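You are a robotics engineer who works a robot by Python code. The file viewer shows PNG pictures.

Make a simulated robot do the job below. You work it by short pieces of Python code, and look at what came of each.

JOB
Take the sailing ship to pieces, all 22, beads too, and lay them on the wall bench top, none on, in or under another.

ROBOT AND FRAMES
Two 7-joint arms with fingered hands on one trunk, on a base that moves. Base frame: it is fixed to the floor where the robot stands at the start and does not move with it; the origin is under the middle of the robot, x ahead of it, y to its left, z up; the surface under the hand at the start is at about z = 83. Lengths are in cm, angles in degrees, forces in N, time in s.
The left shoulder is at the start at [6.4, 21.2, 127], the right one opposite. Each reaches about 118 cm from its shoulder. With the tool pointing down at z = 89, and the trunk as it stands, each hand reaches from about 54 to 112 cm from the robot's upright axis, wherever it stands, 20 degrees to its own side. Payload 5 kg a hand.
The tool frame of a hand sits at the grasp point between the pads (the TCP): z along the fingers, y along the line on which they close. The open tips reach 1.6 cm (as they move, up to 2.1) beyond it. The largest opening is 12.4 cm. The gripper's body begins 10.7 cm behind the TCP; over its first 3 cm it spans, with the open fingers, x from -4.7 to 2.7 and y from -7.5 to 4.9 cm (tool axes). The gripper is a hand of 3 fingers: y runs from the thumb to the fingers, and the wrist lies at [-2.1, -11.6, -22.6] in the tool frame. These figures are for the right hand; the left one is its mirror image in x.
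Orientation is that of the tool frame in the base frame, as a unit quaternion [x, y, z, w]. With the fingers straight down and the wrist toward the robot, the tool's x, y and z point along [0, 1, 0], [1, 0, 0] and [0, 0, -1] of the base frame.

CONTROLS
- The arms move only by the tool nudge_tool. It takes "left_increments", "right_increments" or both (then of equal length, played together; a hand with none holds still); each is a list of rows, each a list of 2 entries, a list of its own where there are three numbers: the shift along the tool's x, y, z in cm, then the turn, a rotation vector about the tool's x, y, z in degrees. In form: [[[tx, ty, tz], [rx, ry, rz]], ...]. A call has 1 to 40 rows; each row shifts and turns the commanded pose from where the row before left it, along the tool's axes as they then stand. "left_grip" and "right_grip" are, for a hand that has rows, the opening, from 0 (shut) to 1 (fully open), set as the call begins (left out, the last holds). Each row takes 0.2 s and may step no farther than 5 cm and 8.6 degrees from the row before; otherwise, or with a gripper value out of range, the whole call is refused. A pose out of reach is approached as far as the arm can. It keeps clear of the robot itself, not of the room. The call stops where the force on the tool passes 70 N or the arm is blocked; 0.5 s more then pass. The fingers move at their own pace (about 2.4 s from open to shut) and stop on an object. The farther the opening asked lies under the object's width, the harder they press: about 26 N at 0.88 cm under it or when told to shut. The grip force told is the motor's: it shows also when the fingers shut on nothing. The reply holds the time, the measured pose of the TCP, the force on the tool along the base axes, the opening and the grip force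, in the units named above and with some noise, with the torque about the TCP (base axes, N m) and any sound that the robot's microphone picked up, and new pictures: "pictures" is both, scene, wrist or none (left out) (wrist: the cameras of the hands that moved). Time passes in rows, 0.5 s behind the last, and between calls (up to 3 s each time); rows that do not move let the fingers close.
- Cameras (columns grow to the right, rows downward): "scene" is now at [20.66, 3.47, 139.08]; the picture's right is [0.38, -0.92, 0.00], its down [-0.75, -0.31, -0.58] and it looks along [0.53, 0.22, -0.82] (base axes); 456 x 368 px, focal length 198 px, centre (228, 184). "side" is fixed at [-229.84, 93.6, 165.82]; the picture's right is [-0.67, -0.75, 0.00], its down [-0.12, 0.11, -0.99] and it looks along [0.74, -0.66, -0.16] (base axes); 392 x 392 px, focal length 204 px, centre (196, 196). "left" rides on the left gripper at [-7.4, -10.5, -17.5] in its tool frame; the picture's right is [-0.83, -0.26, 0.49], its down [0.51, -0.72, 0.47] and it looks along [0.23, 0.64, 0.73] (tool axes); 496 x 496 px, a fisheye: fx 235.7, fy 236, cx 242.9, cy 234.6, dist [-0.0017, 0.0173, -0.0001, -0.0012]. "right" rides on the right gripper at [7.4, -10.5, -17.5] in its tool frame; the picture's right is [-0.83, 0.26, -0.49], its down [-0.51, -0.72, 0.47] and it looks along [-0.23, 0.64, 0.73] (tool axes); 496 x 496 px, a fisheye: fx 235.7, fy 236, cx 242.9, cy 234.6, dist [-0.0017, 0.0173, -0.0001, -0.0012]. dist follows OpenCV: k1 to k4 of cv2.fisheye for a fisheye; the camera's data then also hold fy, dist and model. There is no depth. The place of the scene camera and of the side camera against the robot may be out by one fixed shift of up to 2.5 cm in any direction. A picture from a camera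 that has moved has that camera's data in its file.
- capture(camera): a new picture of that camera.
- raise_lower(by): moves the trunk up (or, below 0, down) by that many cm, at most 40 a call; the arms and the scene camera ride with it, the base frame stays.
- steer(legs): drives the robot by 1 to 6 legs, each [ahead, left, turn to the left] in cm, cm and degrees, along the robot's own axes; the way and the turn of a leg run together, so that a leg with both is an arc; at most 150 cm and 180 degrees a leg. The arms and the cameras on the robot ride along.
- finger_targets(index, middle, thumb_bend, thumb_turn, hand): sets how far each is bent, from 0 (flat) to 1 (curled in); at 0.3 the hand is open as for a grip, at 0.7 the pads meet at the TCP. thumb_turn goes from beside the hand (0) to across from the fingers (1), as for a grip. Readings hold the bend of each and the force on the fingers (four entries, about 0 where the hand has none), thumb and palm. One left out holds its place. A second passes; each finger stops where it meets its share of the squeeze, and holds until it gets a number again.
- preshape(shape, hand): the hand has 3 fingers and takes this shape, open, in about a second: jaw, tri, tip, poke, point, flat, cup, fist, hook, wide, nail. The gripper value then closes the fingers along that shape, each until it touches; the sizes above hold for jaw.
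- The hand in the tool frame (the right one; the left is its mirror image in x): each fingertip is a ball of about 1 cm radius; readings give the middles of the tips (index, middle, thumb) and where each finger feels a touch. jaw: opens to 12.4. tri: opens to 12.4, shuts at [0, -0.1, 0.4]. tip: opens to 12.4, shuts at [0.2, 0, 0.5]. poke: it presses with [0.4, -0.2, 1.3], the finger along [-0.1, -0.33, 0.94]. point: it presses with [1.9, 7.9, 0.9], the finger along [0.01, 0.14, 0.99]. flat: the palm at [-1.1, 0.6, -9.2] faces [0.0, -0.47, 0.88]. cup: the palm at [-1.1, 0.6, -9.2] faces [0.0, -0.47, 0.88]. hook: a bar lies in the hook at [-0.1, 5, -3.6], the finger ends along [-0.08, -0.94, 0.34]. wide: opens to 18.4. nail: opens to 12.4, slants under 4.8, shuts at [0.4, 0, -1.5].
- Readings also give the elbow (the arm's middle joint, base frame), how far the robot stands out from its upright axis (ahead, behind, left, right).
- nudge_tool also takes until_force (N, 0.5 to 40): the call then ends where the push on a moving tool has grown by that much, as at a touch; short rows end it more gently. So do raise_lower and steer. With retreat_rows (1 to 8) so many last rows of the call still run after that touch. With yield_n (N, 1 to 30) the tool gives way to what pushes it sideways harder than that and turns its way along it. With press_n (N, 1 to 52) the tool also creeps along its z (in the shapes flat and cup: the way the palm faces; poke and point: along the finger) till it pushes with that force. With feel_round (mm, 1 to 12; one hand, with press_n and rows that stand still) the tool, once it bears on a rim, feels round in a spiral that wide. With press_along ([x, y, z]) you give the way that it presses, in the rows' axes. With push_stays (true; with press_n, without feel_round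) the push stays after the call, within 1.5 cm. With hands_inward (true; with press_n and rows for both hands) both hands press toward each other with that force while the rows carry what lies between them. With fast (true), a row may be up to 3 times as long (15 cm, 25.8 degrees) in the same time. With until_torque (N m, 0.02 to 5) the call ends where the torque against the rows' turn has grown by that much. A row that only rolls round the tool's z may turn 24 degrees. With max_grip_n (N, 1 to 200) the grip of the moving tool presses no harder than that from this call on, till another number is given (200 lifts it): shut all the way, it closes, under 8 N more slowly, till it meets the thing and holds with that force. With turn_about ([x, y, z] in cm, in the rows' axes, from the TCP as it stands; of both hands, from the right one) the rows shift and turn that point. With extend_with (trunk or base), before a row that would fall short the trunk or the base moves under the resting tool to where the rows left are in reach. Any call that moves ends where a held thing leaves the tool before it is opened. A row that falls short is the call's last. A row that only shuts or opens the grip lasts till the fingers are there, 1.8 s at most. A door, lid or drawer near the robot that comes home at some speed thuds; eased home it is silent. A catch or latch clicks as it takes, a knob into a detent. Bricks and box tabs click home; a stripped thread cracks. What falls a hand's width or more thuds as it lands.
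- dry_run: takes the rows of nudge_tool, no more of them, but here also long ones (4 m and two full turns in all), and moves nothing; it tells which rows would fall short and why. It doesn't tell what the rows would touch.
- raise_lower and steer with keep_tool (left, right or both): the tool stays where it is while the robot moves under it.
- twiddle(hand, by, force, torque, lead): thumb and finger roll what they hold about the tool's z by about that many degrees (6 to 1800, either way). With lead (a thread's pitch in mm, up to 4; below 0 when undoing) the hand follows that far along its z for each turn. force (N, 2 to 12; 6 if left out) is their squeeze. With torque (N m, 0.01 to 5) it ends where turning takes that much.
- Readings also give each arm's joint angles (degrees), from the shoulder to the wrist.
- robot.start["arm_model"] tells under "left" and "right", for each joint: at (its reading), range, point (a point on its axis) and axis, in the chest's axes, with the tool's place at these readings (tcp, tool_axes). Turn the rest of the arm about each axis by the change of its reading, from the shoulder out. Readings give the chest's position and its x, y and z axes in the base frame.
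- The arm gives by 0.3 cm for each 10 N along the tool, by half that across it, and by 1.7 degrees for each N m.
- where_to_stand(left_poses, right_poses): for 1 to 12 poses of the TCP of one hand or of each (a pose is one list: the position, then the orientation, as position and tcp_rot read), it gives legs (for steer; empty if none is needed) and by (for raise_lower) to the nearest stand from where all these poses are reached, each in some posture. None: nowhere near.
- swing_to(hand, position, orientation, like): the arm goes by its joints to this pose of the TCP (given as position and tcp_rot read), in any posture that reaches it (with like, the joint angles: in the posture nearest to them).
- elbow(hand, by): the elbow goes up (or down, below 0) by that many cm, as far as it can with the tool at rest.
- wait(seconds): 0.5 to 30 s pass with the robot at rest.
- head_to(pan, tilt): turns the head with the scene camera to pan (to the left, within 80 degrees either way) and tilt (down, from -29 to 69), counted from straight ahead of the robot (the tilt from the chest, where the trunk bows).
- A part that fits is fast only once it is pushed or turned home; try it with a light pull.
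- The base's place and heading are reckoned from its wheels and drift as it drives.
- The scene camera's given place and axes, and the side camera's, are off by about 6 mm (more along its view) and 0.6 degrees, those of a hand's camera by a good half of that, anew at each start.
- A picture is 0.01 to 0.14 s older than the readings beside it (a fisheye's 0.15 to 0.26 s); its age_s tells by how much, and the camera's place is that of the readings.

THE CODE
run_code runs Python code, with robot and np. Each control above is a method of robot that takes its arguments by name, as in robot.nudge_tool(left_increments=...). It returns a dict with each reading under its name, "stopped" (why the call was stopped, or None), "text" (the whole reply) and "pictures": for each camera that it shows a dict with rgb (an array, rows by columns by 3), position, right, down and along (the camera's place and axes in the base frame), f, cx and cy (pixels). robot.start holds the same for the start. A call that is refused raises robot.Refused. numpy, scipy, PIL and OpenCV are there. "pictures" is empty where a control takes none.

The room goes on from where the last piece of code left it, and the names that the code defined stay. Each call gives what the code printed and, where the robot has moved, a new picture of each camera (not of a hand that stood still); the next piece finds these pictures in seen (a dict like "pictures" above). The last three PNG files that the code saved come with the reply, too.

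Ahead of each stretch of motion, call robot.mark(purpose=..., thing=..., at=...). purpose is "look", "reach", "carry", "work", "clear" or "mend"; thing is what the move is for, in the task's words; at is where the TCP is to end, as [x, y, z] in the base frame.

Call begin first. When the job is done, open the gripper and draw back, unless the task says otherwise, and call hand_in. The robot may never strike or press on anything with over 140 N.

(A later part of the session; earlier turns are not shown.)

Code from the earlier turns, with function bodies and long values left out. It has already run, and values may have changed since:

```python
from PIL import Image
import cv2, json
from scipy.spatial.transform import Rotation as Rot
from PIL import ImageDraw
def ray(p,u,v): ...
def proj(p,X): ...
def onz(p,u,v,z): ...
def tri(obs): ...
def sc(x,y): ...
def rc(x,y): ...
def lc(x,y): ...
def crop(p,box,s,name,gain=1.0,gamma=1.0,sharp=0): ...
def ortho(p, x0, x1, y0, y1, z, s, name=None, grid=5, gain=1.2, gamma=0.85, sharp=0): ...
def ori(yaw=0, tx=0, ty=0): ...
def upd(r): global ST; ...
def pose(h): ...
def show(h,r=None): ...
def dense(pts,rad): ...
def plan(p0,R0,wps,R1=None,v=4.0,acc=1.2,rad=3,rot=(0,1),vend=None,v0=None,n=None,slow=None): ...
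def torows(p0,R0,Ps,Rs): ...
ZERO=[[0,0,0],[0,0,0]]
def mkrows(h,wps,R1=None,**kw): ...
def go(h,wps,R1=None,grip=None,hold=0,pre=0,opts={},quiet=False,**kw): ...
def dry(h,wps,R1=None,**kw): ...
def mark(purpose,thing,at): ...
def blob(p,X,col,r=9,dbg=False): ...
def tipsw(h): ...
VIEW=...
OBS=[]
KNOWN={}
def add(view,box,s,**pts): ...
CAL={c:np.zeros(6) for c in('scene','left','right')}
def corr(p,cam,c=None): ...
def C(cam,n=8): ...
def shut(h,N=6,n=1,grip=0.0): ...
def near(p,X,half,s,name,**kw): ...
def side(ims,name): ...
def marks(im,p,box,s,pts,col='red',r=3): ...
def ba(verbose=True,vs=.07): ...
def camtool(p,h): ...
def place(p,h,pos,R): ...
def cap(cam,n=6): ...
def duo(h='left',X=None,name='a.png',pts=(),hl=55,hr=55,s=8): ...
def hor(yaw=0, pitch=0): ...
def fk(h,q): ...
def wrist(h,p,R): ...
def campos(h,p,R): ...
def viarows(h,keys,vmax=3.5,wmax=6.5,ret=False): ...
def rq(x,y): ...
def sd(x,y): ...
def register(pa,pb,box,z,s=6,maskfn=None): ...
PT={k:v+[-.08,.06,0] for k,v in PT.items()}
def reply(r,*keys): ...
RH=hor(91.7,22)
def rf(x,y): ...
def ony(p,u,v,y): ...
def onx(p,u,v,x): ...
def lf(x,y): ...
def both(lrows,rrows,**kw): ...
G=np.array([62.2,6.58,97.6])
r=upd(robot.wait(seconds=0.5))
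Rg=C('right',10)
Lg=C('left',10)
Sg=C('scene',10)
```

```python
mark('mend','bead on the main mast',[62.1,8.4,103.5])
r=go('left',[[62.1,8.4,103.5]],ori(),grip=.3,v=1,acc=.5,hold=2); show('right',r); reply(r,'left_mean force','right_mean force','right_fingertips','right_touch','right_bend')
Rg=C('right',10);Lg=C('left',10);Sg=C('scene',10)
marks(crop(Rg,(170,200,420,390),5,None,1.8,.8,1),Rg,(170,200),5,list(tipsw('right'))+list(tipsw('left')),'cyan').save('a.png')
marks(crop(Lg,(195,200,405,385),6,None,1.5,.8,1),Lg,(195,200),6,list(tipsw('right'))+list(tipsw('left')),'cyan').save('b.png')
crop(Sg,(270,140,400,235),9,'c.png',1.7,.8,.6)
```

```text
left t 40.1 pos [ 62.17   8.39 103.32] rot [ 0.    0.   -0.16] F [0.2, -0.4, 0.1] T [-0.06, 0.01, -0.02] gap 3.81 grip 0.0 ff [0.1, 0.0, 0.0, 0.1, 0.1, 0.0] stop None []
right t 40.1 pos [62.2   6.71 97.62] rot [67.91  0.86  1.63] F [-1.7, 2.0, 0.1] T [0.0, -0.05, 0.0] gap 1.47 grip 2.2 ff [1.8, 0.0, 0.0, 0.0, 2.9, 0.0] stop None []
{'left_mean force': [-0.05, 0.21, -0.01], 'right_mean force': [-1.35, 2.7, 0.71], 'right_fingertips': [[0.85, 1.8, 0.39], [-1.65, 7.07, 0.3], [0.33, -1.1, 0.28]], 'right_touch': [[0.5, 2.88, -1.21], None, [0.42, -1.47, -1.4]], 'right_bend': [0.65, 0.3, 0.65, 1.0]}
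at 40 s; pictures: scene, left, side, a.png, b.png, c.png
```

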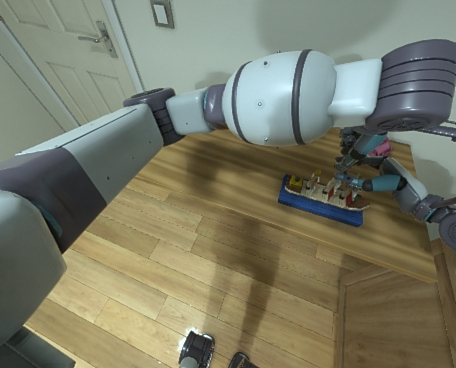

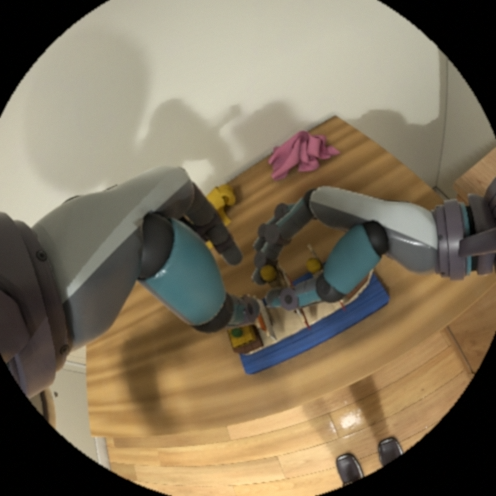

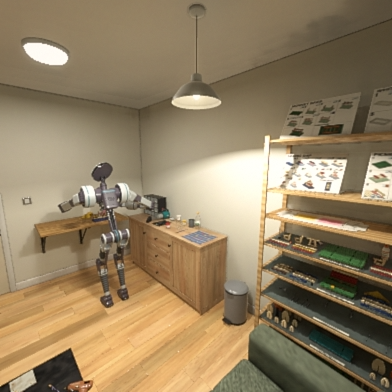

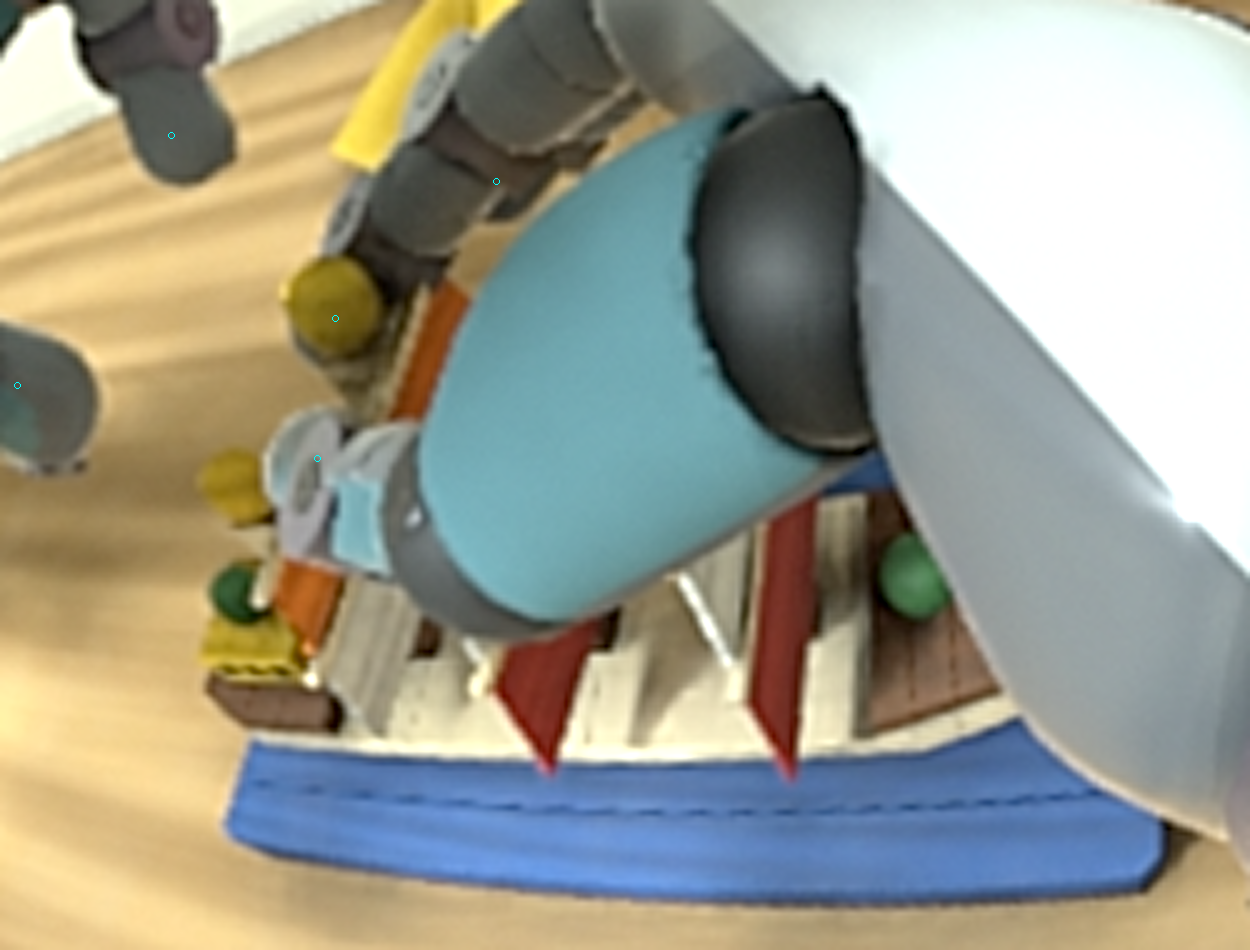

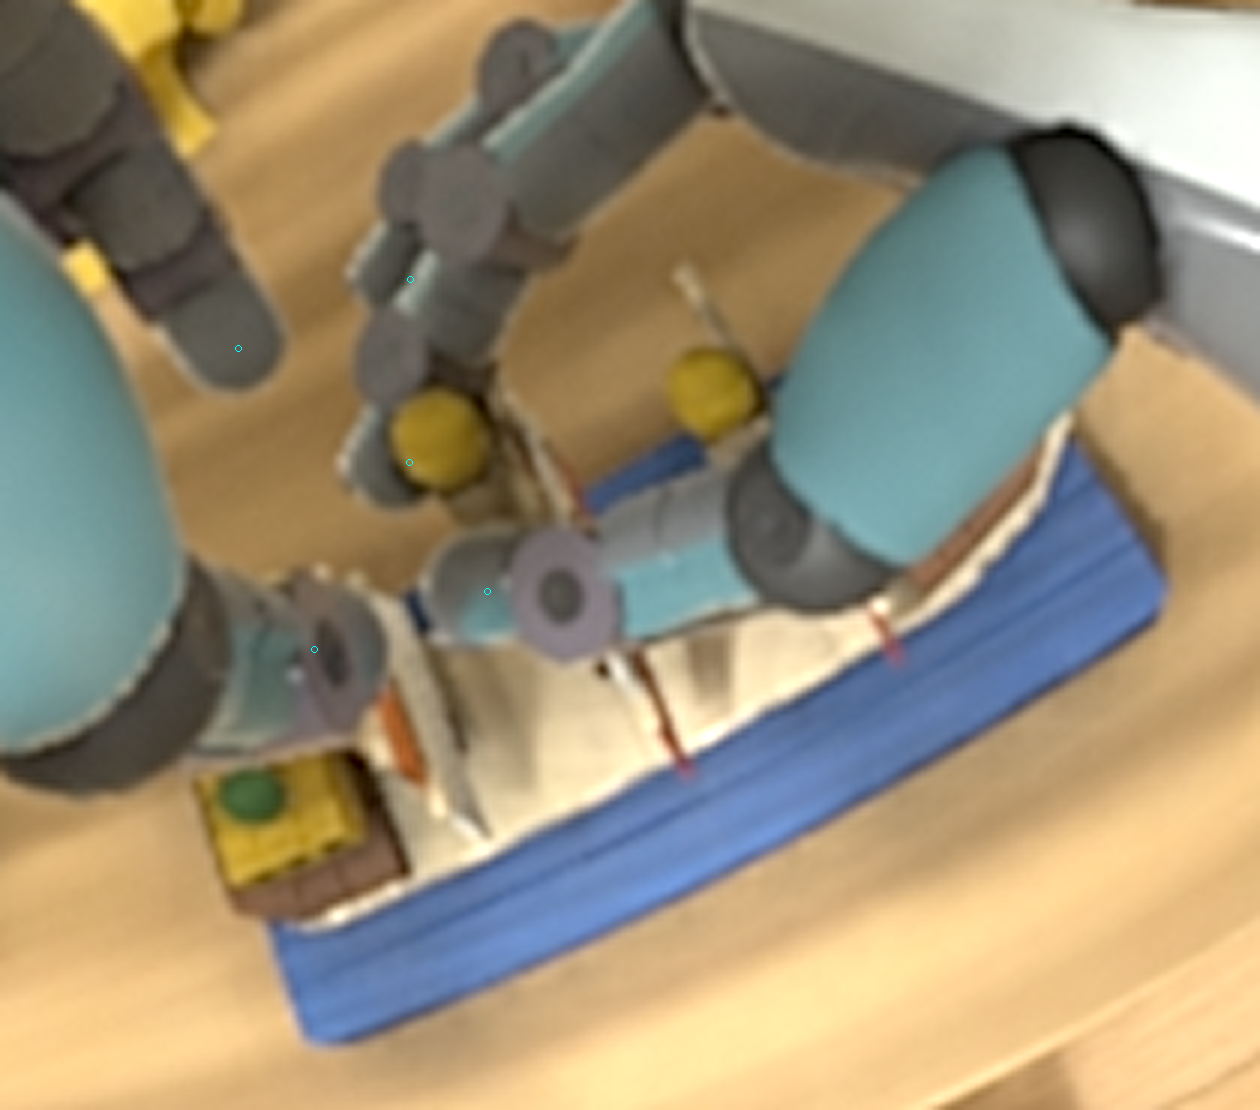

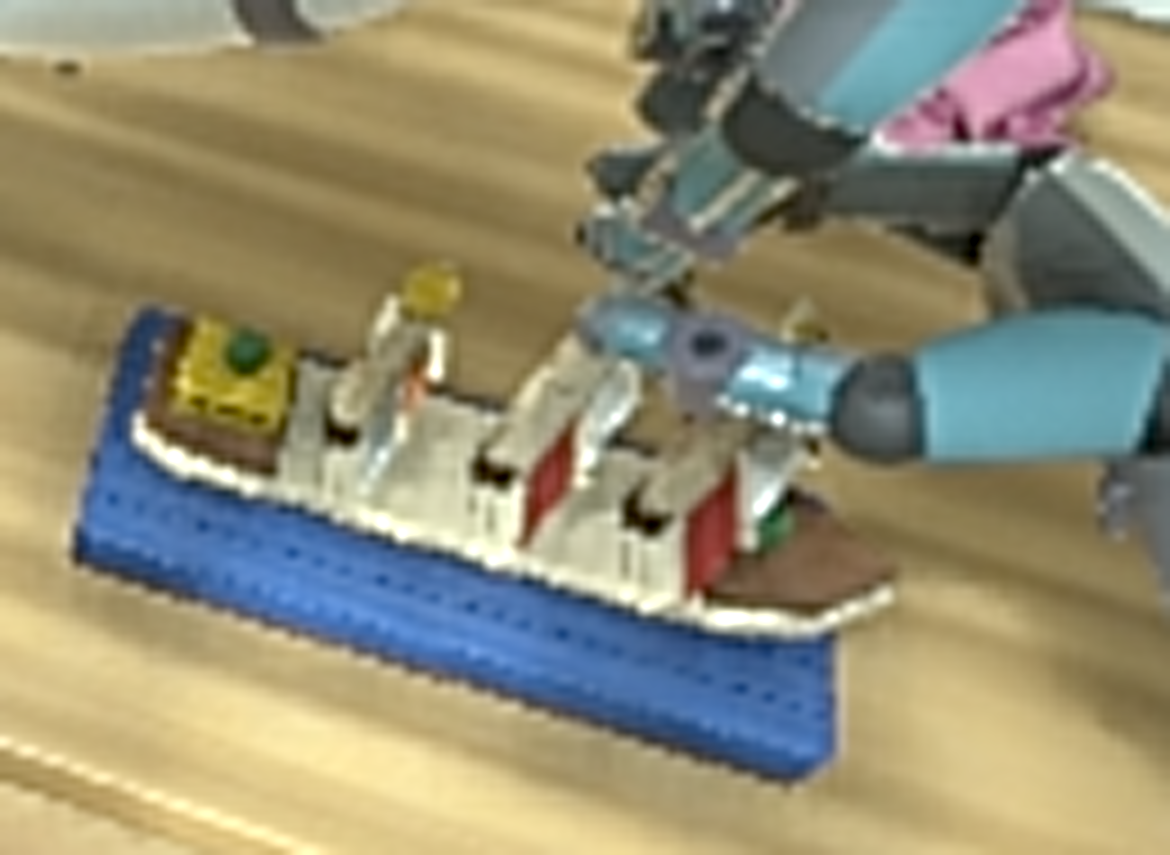

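```python
mark('clear','top sail of the main mast',pose('right')[0])
r=upd(robot.finger_targets(hand='right',index=0.45,thumb_bend=0.45)); show('right',r); reply(r,'right_fingertips','right_bend')
def lside(P,yaw=0):
    c,s=np.cos(np.radians(P)),np.sin(np.radians(P))
    return Rot.from_euler('z',yaw,degrees=True).as_matrix()@np.array([[s,0,c],[0,-1,0],[c,0,-s]])
print(np.linalg.det(lside(35)))
for Pp in(25,35,45):
    R1=lside(Pp,1.7); X=np.array([59.6,6.2,91])
    rows,Ps,Rs=viarows('left',[([58,14,106],ori(-45,0,-20)),(X-7*R1[:,2]+[0,2,3],R1),(X-4*R1[:,2],R1),(X,R1)],ret=True)
    print(Pp,len(rows),np.array([np.linalg.norm(wrist('left',p,R)-[6.3,39.8,127]) for p,R in zip(Ps,Rs)]).round(0))
    print(robot.dry_run(left_increments=rows)['text'])
```

```text
right t 41.3 pos [62.12  6.76 97.48] rot [67.91  1.03  1.46] F [0.5, 1.0, -0.7] T [-0.02, 0.0, 0.02] gap 7.24 grip 0.1 ff [0.0, 0.1, 0.0, 0.0, 0.0, 0.0] stop None []
{'right_fingertips': [[0.83, 3.86, 0.47], [-1.65, 7.07, 0.3], [-0.3, -4.8, 0.28]], 'right_bend': [0.51, 0.3, 0.46, 1.0]}
1.0
25 25 [53. 51. 49. 47. 45. 44. 43. 42. 42. 41. 40. 40. 39. 38. 37. 37. 36. 36. 36. 37. 40. 43. 45. 47. 47.]
every row is in reach
left fingertips at the last pose, as now bent (base frame): [[60.1, 3.3, 90.7], [54.9, 6.4, 94.6], [59.7, 9.0, 90.9]]
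35 24 [53. 51. 49. 47. 45. 44. 43. 42. 42. 41. 41. 40. 40. 39. 38. 38. 38. 38. 38. 40. 43. 45. 47. 47.]
every row is in reach
left fingertips at the last pose, as now bent (base frame): [[60.0, 3.3, 90.6], [55.6, 6.4, 95.3], [59.7, 9.0, 90.8]]
45 23 [53. 51. 49. 47. 45. 44. 43. 42. 42. 42. 41. 41. 41. 40. 40. 40. 40. 40. 42. 44. 46. 48. 48.]
every row is in reach
left fingertips at the last pose, as now bent (base frame): [[60.0, 3.3, 90.6], [56.5, 6.4, 95.9], [59.7, 9.0, 90.8]]
at 41 s; pictures: scene, right, side
```

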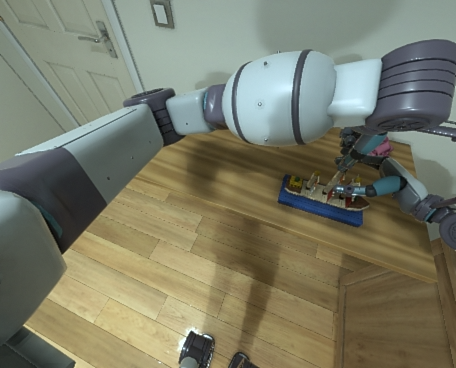

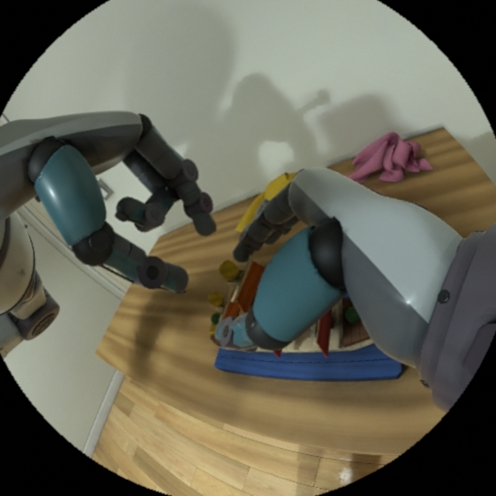

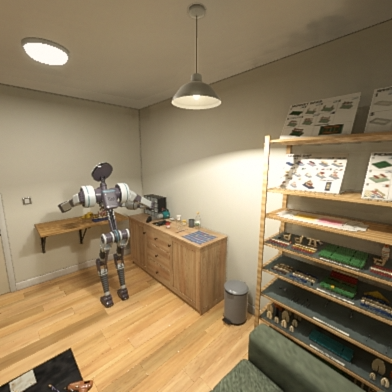

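```python
VIEW['Rh']=(cap('right',12),'right');VIEW['Lh']=(cap('left',12),'left')
Rh=corr(*VIEW['Rh']);Lh=corr(*VIEW['Lh'])
marks(crop(Rh,(195,235,415,390),6,None,1.6,.8,1),Rh,(195,235),6,list(tipsw('right'))+list(tipsw('left')),'cyan').save('a.png')
marks(crop(Lh,(215,225,400,385),7,None,1.4,.8,1),Lh,(215,225),7,list(tipsw('right'))+list(tipsw('left')),'cyan').save('b.png')
```

```text
at 41 s; pictures: a.png, b.png
```

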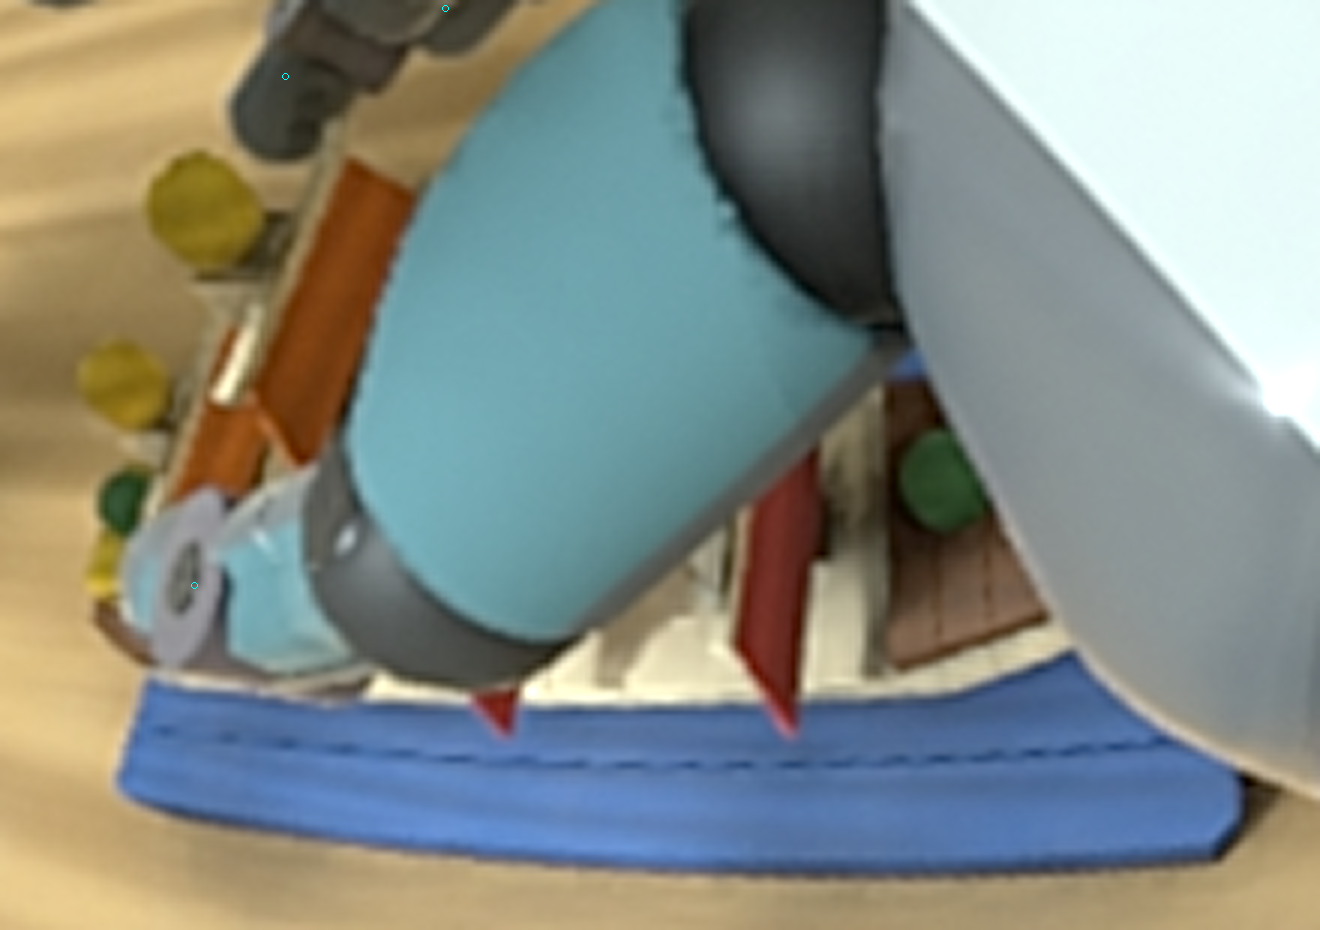

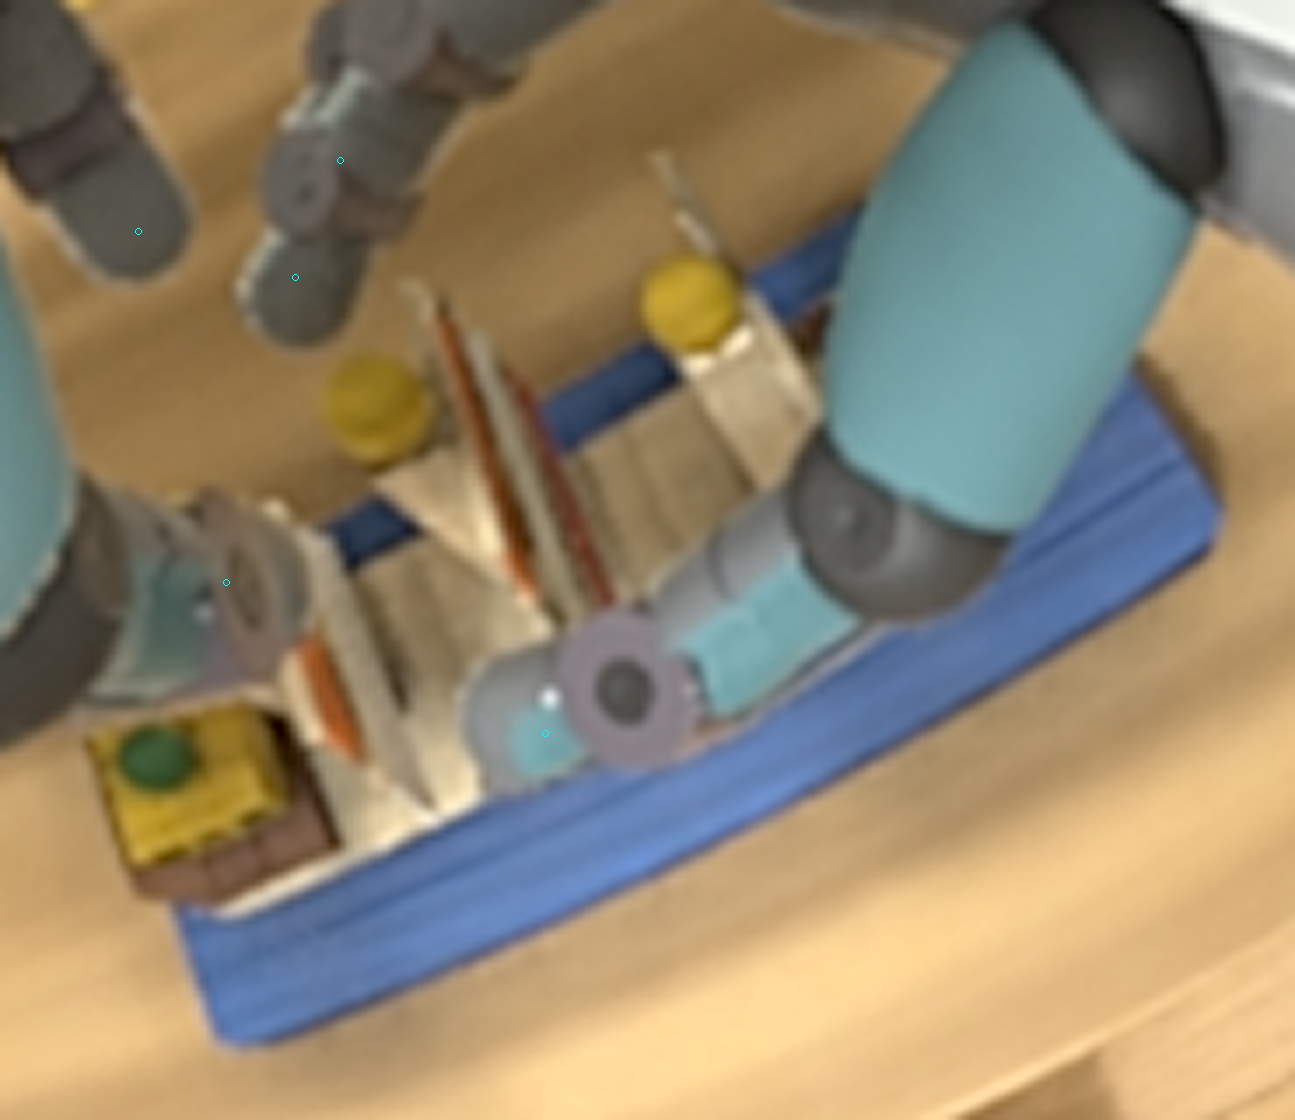

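```python
add('Rh',(195,235),6,main2=(205,208),miz2=(125,385),gs2=(130,502),gb2=(948,480),rih=(286,103),m3bn2=(303,467),m3n2=(228,397))
add('Lh',(215,225),7,main2=(378,408),fore2=(691,303),gs2=(157,758),rih=(303,288),rth=(545,722),m3bn2=(530,596),lih=(130,222))
KNOWN.update(rih=tipsw('right')[0],rth=tipsw('right')[2],lih=tipsw('left')[0])
P2=ba(False); print(CAL)
for k in('main2','gs2','m3bn2'): print(k,P2[k],'was',PT[k[:-1]])
Rh=corr(*VIEW['Rh']);Lh=corr(*VIEW['Lh'])
def px(p,box,s,x,y): return (p,box[0]+x/s-.5,box[1]+y/s-.5)
for k,a in dict(main=px(Lh,(215,225),7,378,408),fore=px(Lh,(215,225),7,691,303),gs=px(Lh,(215,225),7,157,758)).items(): print('L',k,onz(*a,PT[k][2]),PT[k])
for k,a in dict(main=px(Rh,(195,235),6,205,208),miz=px(Rh,(195,235),6,125,385),gb=px(Rh,(195,235),6,948,480),f1bn=px(Rh,(195,235),6,792,738),m1bn=px(Rh,(195,235),6,508,738)).items(): print('R',k,onz(*a,PT[k][2]),PT[k])
for k,t in(('rih',tipsw('right')[0]),('rth',tipsw('right')[2]),('lih',tipsw('left')[0])): print(k,(proj(Rh,t)+.5-[195,235])*6,(proj(Lh,t)+.5-[215,225])*7)
print('base near bottom edge',[onz(*px(Rh,(195,235),6,*a),83) for a in((122,795),(400,842),(800,874),(1215,860))])
print('base near bottom edge L',[onz(*px(Lh,(215,225),7,*a),83) for a in((235,1045),(700,850),(1210,550))])
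```

```text
{'scene': array([-0.02, -0.01, -0.7 , -0.49, -0.08, -0.02]), 'left': array([ 0.16,  0.31, -0.22, -0.15,  0.18, -0.31]), 'right': array([ 0.26,  0.01,  0.17, -0.03,  0.32, -0.33])}
main2 [62.31  6.74 99.44] was [62.15  7.65 99.52]
gs2 [61.84 16.3  90.59] was [61.94 16.74 90.78]
m3bn2 [59.76  6.41 96.18] was [59.62  6.84 96.22]
L main [62.26  6.72 99.52] [62.15  7.65 99.52]
L fore [62.45  2.04 97.1 ] [62.31  2.65 97.1 ]
L gs [61.8  16.21 90.78] [61.94 16.74 90.78]
R main [62.21  6.63 99.52] [62.15  7.65 99.52]
R miz [61.76 11.72 95.61] [62.03 12.7  95.61]
R gb [62.44 -1.15 89.08] [62.47 -0.51 89.08]
R f1bn [58.01  1.02 89.12] [58.19  1.82 89.12]
R m1bn [57.78  6.24 89.16] [58.07  6.86 89.16]
rih [286.07  83.93] [295.59 276.2 ]
rth [194.42 591.51] [545.89 732.97]
lih [ 58.4  -49.69] [138.65 230.05]
base near bottom edge [array([56.4 , 21.18, 83.  ]), array([56.59, 12.16, 83.  ]), array([56.81,  2.68, 83.  ]), array([57.09, -5.29, 83.  ])]
base near bottom edge L [array([56.59, 20.31, 83.  ]), array([56.78,  7.9 , 83.  ]), array([57.27, -5.16, 83.  ])]
at 41 s; pictures: none, as the robot has not moved
```

```python
def spheres(h,p,R,op=2.5):
    m=1 if h=='right' else -1
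    S=[((0,op,.5),1),((0,-op,.4),1),((0,op+1.3,-1.5),1.3),((0,-op-1.3,-1.8),1.4),((0,op+2.2,-4),1.3),((0,-op-2.4,-5.5),1.7),((0,-5.5,-8.5),2.5),((0,-5.5,-12),2.7),
       ((-1.3*m,0,-5.5),1.3),((-1.3*m,3,-4.5),1.3),((-.5*m,3.5,-8),2),((-1*m,1.5,-11),3.5),((-1*m,-3,-14),4),((-2*m,-8,-18),5),((-2.1*m,-11.6,-22.6),6),((7.4*m,-10.5,-17.5),3),((4*m,-9.5,-18),2)]
    return np.array([p+R@np.array(c) for c,_ in S]),np.array([r for _,r in S])
def gapLR(pl,Rl,pr,Rr,opl=2.5,opr=2.5):
    a,ra=spheres('left',pl,Rl,opl);b,rb=spheres('right',pr,Rr,opr)
    return (np.linalg.norm(a[:,None]-b[None],axis=2)-ra[:,None]-rb[None]).min()
def track(h,rows):
    p,R=pose(h);out=[]
    for t,w in rows:
        p=p+R@np.array(t,float);R=R@Rot.from_rotvec(w,degrees=True).as_matrix();out.append((p,R))
    return out
def check(lrows,rrows,**kw):
    n=max(len(lrows),len(rrows));l=lrows+[ZERO]*(n-len(lrows));r=rrows+[ZERO]*(n-len(rrows))
    g=np.array([gapLR(*a,*b,**kw) for a,b in zip(track('left',l),track('right',r))]); print('gaps',g.round(0))
    t=robot.dry_run(left_increments=l,right_increments=r)['text']; print(t.split('\n')[0]); return 'every row' in t and 'fall short' not in t,g.min()
LS=lside(35,1.7); RT=ori(1.7,25)
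print(RT)
W=np.array([59.5,6.2,91.2])
lrows=viarows('left',[([59,14,106],ori(-45,0,-15)),(W-8*LS[:,2]+[0,1.5,2],LS),(W-5*LS[:,2],LS)])
rrows=[ZERO]*3+viarows('right',[([62.2,3.5,101],ori(1.7,62)),([62.3,4,104.5],ori(1.7,42)),([62.3,5,103.8],RT)],vmax=1.2,wmax=3.2)
print(len(lrows),len(rrows)); ok,g=check(lrows,rrows,opr=4)
```

```text
[[-0.03  1.   -0.01]
 [ 0.91  0.03  0.42]
 [ 0.42  0.   -0.91]]
23 22
gaps [4. 4. 5. 6. 7. 8. 8. 9. 8. 7. 7. 6. 5. 4. 3. 3. 3. 3. 4. 5. 6. 6. 6.]
every row is in reach
at 41 s; pictures: scene, side
```

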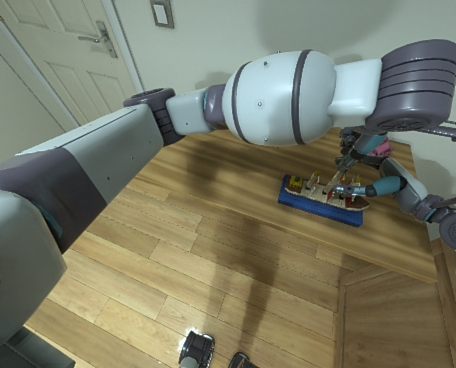

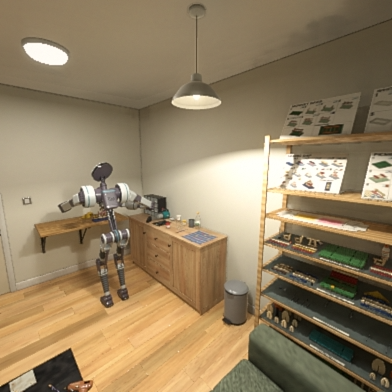

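```python
mark('reach','lowest sail of the main mast',W)
r=both(lrows+[ZERO],rrows,left_grip=.14); reply(r,'left_elbow','right_elbow','left_fingertips','right_fingertips','left_joint angles','right_joint angles')
VIEW['Ri']=(cap('right',12),'right');VIEW['Li']=(cap('left',12),'left')
Ri=corr(*VIEW['Ri']);Li=corr(*VIEW['Li'])
TP=list(tipsw('right'))+list(tipsw('left'))
marks(crop(Li,(150,150,400,420),4.5,None,1.6,.8,1),Li,(150,150),4.5,TP,'cyan').save('a.png')
marks(crop(Ri,(130,220,350,400),6,None,1.6,.8,1),Ri,(130,220),6,TP,'cyan').save('b.png')
```

```text
left t 46.4 pos [55.23  5.99 94.28] rot [ 43.57 -41.9  -80.75] F [0.5, 0.0, 0.3] T [0.01, -0.02, 0.01] gap 1.43 grip 0.0 ff [0.0, 0.0, 0.0, 0.0, 0.1, 0.0] stop None []
right t 46.4 pos [ 62.54   4.77 103.89] rot [24.91  0.41  1.71] F [0.3, 0.4, 0.1] T [-0.01, 0.03, 0.02] gap 8.33 grip 0.2 ff [0.0, 0.0, 0.1, 0.0, 0.0, 0.0] stop None []
{'left_elbow': [44.95, 60.16, 107.11], 'right_elbow': [27.97, -41.69, 109.01], 'left_fingertips': [[-0.24, 1.81, 0.62], [1.28, -0.45, -5.72], [0.0, -1.91, 0.35]], 'right_fingertips': [[0.82, 4.88, 0.52], [-1.65, 7.07, 0.3], [-0.28, -4.92, 0.24]], 'left_joint angles': [87.6, 30.0, -93.0, 134.0, 3.5, -68.6, 5.3], 'right_joint angles': [69.3, 57.4, -42.0, 130.4, -124.2, 71.7, -112.7]}
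at 46 s; pictures: scene, right, left, side, a.png, b.png
```

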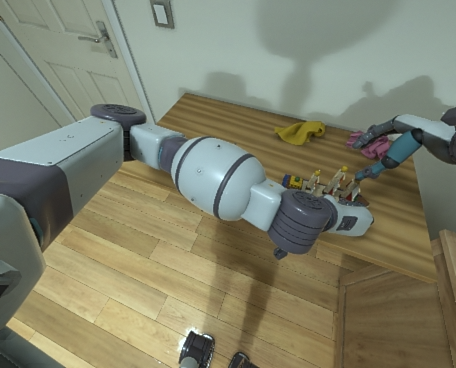

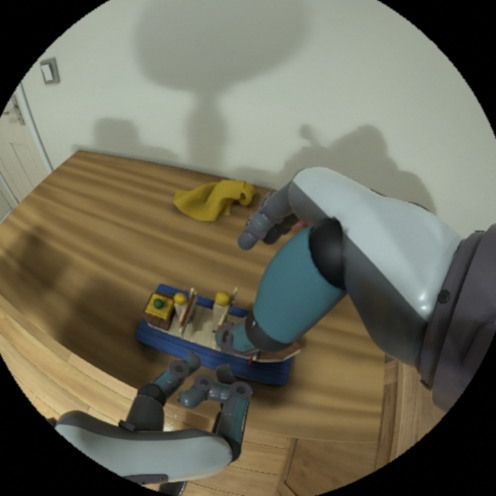

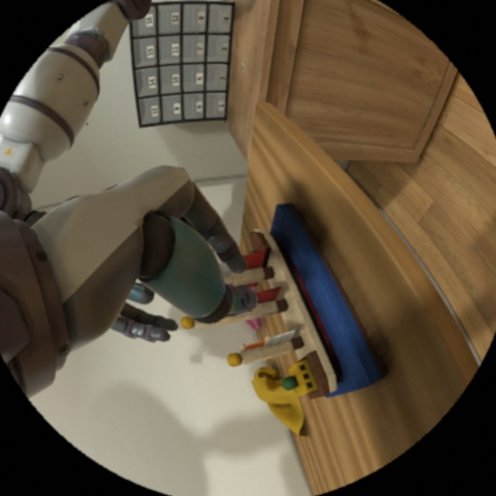

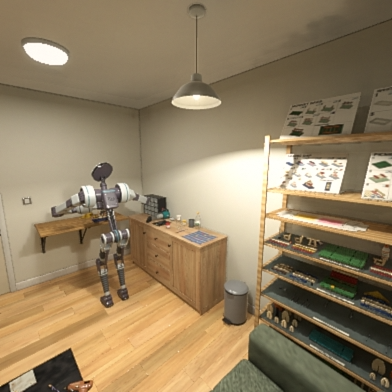

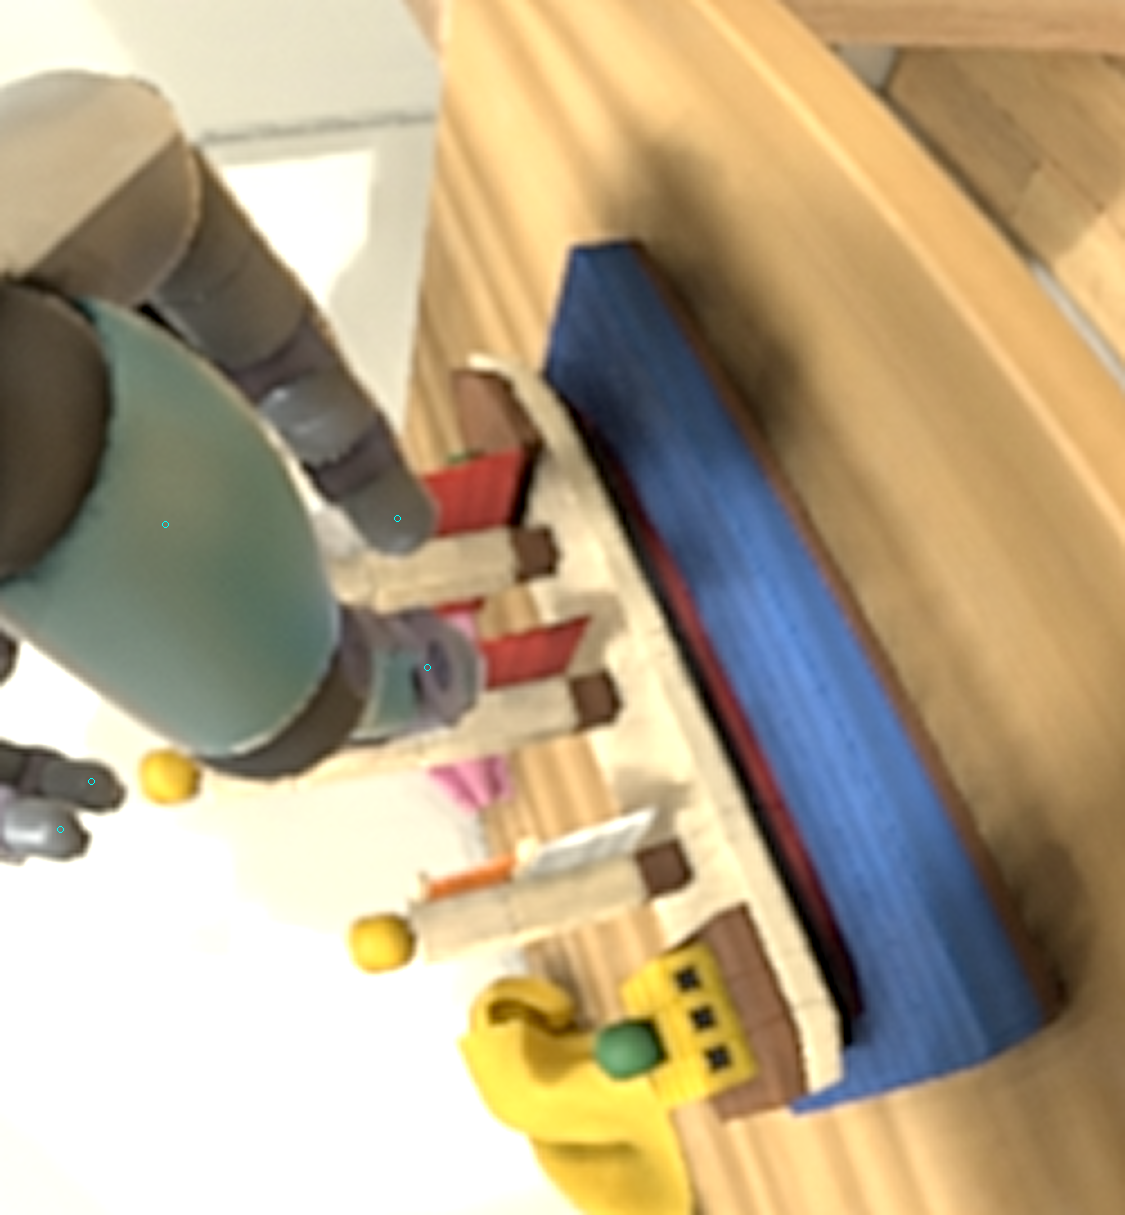

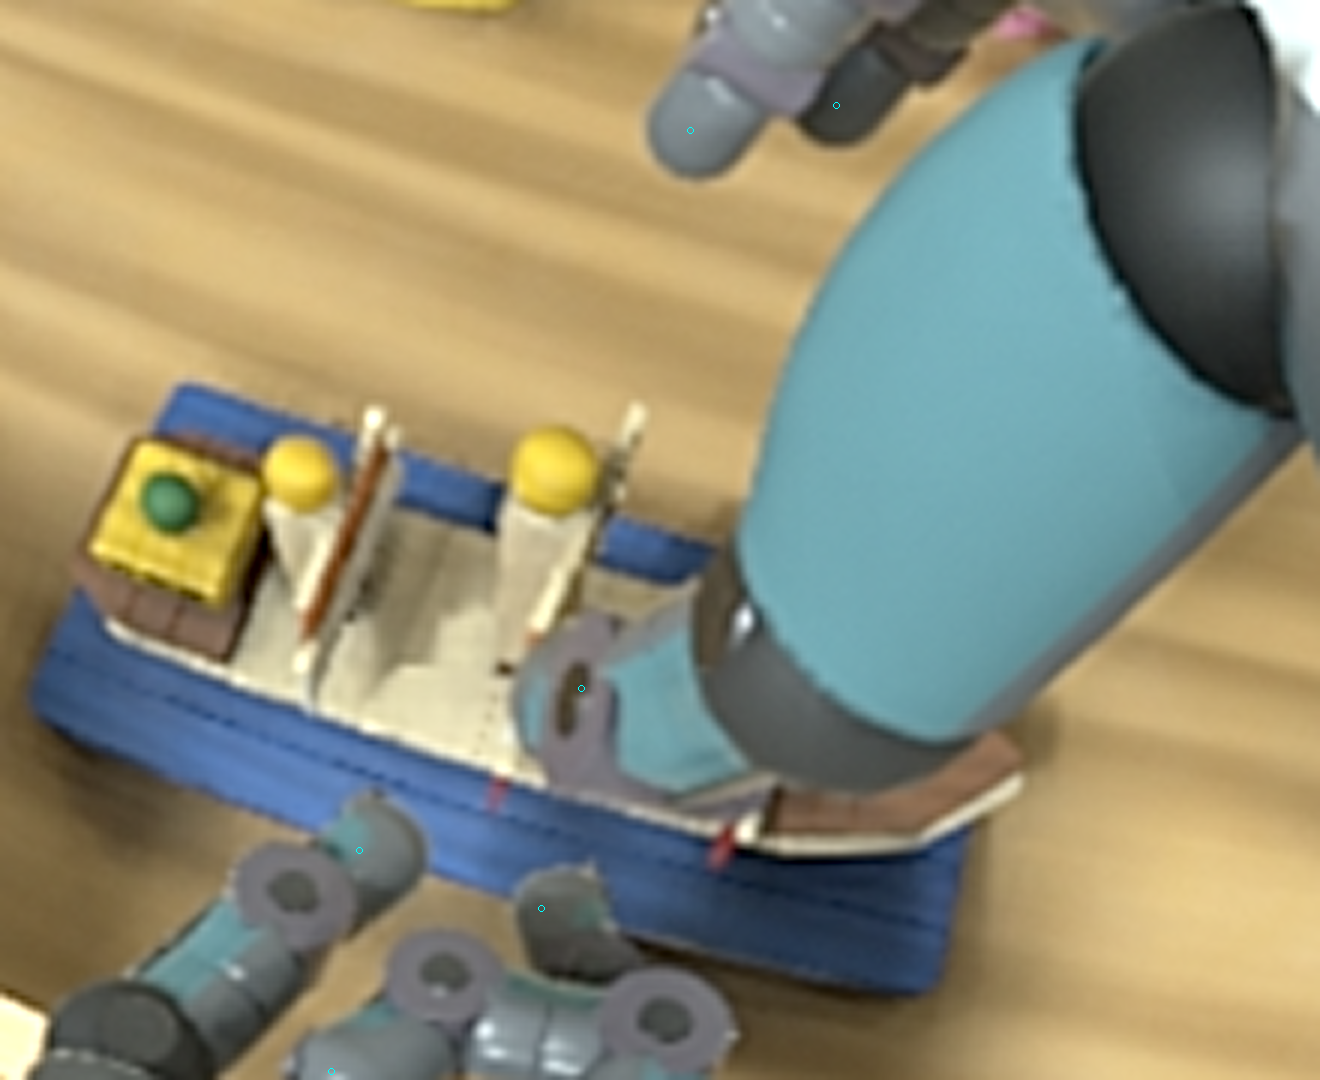

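```python
def elev(p,x,y0,y1,z0,z1,s,name=None,grid=1,gain=1.1,gamma=.85,sharp=1,yaw=0):
    H=int((z1-z0)*s);W_=int((y1-y0)*s)
    zs=z1-(np.arange(H)+.5)/s; ys=y1-(np.arange(W_)+.5)/s
    Z,Y=np.meshgrid(zs,ys,indexing='ij'); X=np.stack([x-(Y-7)*np.tan(np.radians(yaw)),Y,Z],-1)
    uv=proj(p,X).astype(np.float32); src=np.asarray(p['rgb'],np.float32)
    src=src+sharp*(src-cv2.GaussianBlur(src,(0,0),1.0))
    a=cv2.remap(src,uv[...,0],uv[...,1],cv2.INTER_CUBIC); a=255*np.clip(a*gain/255,0,1)**gamma
    im=Image.fromarray(a.astype(np.uint8)); d=ImageDraw.Draw(im,'RGBA')
    if grid:
        for z in np.arange(np.ceil(z0),z1,grid): d.line([(0,(z1-z)*s),(W_,(z1-z)*s)],fill=(0,255,255,50)); d.text((2,(z1-z)*s),'%g'%z,fill=(255,0,0,255))
        for y in np.arange(np.ceil(y0),y1,grid): d.line([((y1-y)*s,0),((y1-y)*s,H)],fill=(0,255,255,50)); d.text(((y1-y)*s+2,2),'%g'%y,fill=(255,0,0,255))
    if name: im.save(name)
    return im
add('Li',(150,150),4.5,main2=(170,776),miz2=(382,943),gs2=(629,1048),lii=(392,515),rii=(90,783),m1bn2=(589,617),cab42=(726,1064),z1bn2=(652,809),q22=(725,908))
OBS[:]=[o for o in OBS if o[1] not in('cab42','q22')]
add('Ri',(130,220),6,main2=(555,470),miz2=(300,474),gs2=(170,502),rii=(700,127),lii=(560,915),lti=(375,845),m1bn2=(494,808),z1bn2=(311,703),f1bn2=(718,866))
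add('Rh',(195,235),6,m1bn2=(508,738),f1bn2=(792,738))
KNOWN.update(lii=tipsw('left')[0],lti=tipsw('left')[2],rii=tipsw('right')[0])
P2=ba(False); print(CAL)
for k in P2:
    if k.endswith('2') and k[:-1] in ('main','miz','gs','m1bn','z1bn','f1bn','m3bn'): print(k,P2[k])
Ri=corr(*VIEW['Ri']);Li=corr(*VIEW['Li'])
for k in('main2','miz2','gs2','lii','rii','lti'):
    X=P2.get(k,KNOWN.get(k)); print(k,(proj(Li,X)+.5-[150,150])*4.5,(proj(Ri,X)+.5-[130,220])*6)
elev(Li,62.1,-8,22,80,102,45,'a.png',yaw=1.7)
elev(Li,59.1,-8,22,80,94,45,'b.png',yaw=1.7)
elev(Li,56.9,-8,22,80,90,45,'c.png',yaw=1.7)
```

```text
{'scene': array([ 0.03, -0.01, -0.66, -0.5 , -0.08, -0.13]), 'left': array([ 0.16,  0.26, -0.25, -0.26,  0.2 , -0.28]), 'right': array([ 0.06, -0.07,  0.37, -0.31,  0.27, -0.26])}
f1bn2 [58.05  1.09 89.72]
gs2 [61.73 16.15 90.89]
m1bn2 [57.9   6.39 89.43]
m3bn2 [59.67  6.28 96.65]
main2 [62.16  6.62 99.82]
miz2 [61.91 12.   95.68]
z1bn2 [58.72 11.21 89.41]
main2 [171.3  774.57] [552.42 473.52]
miz2 [382.77 942.36] [298.4  477.21]
gs2 [ 628.41 1048.21] [168.25 501.47]
lii [397.11 518.48] [553.75 910.45]
rii [ 60.87 829.04] [703.97 128.65]
lti [427.27 667.61] [370.25 852.42]
at 46 s; pictures: a.png, b.png, c.png
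```

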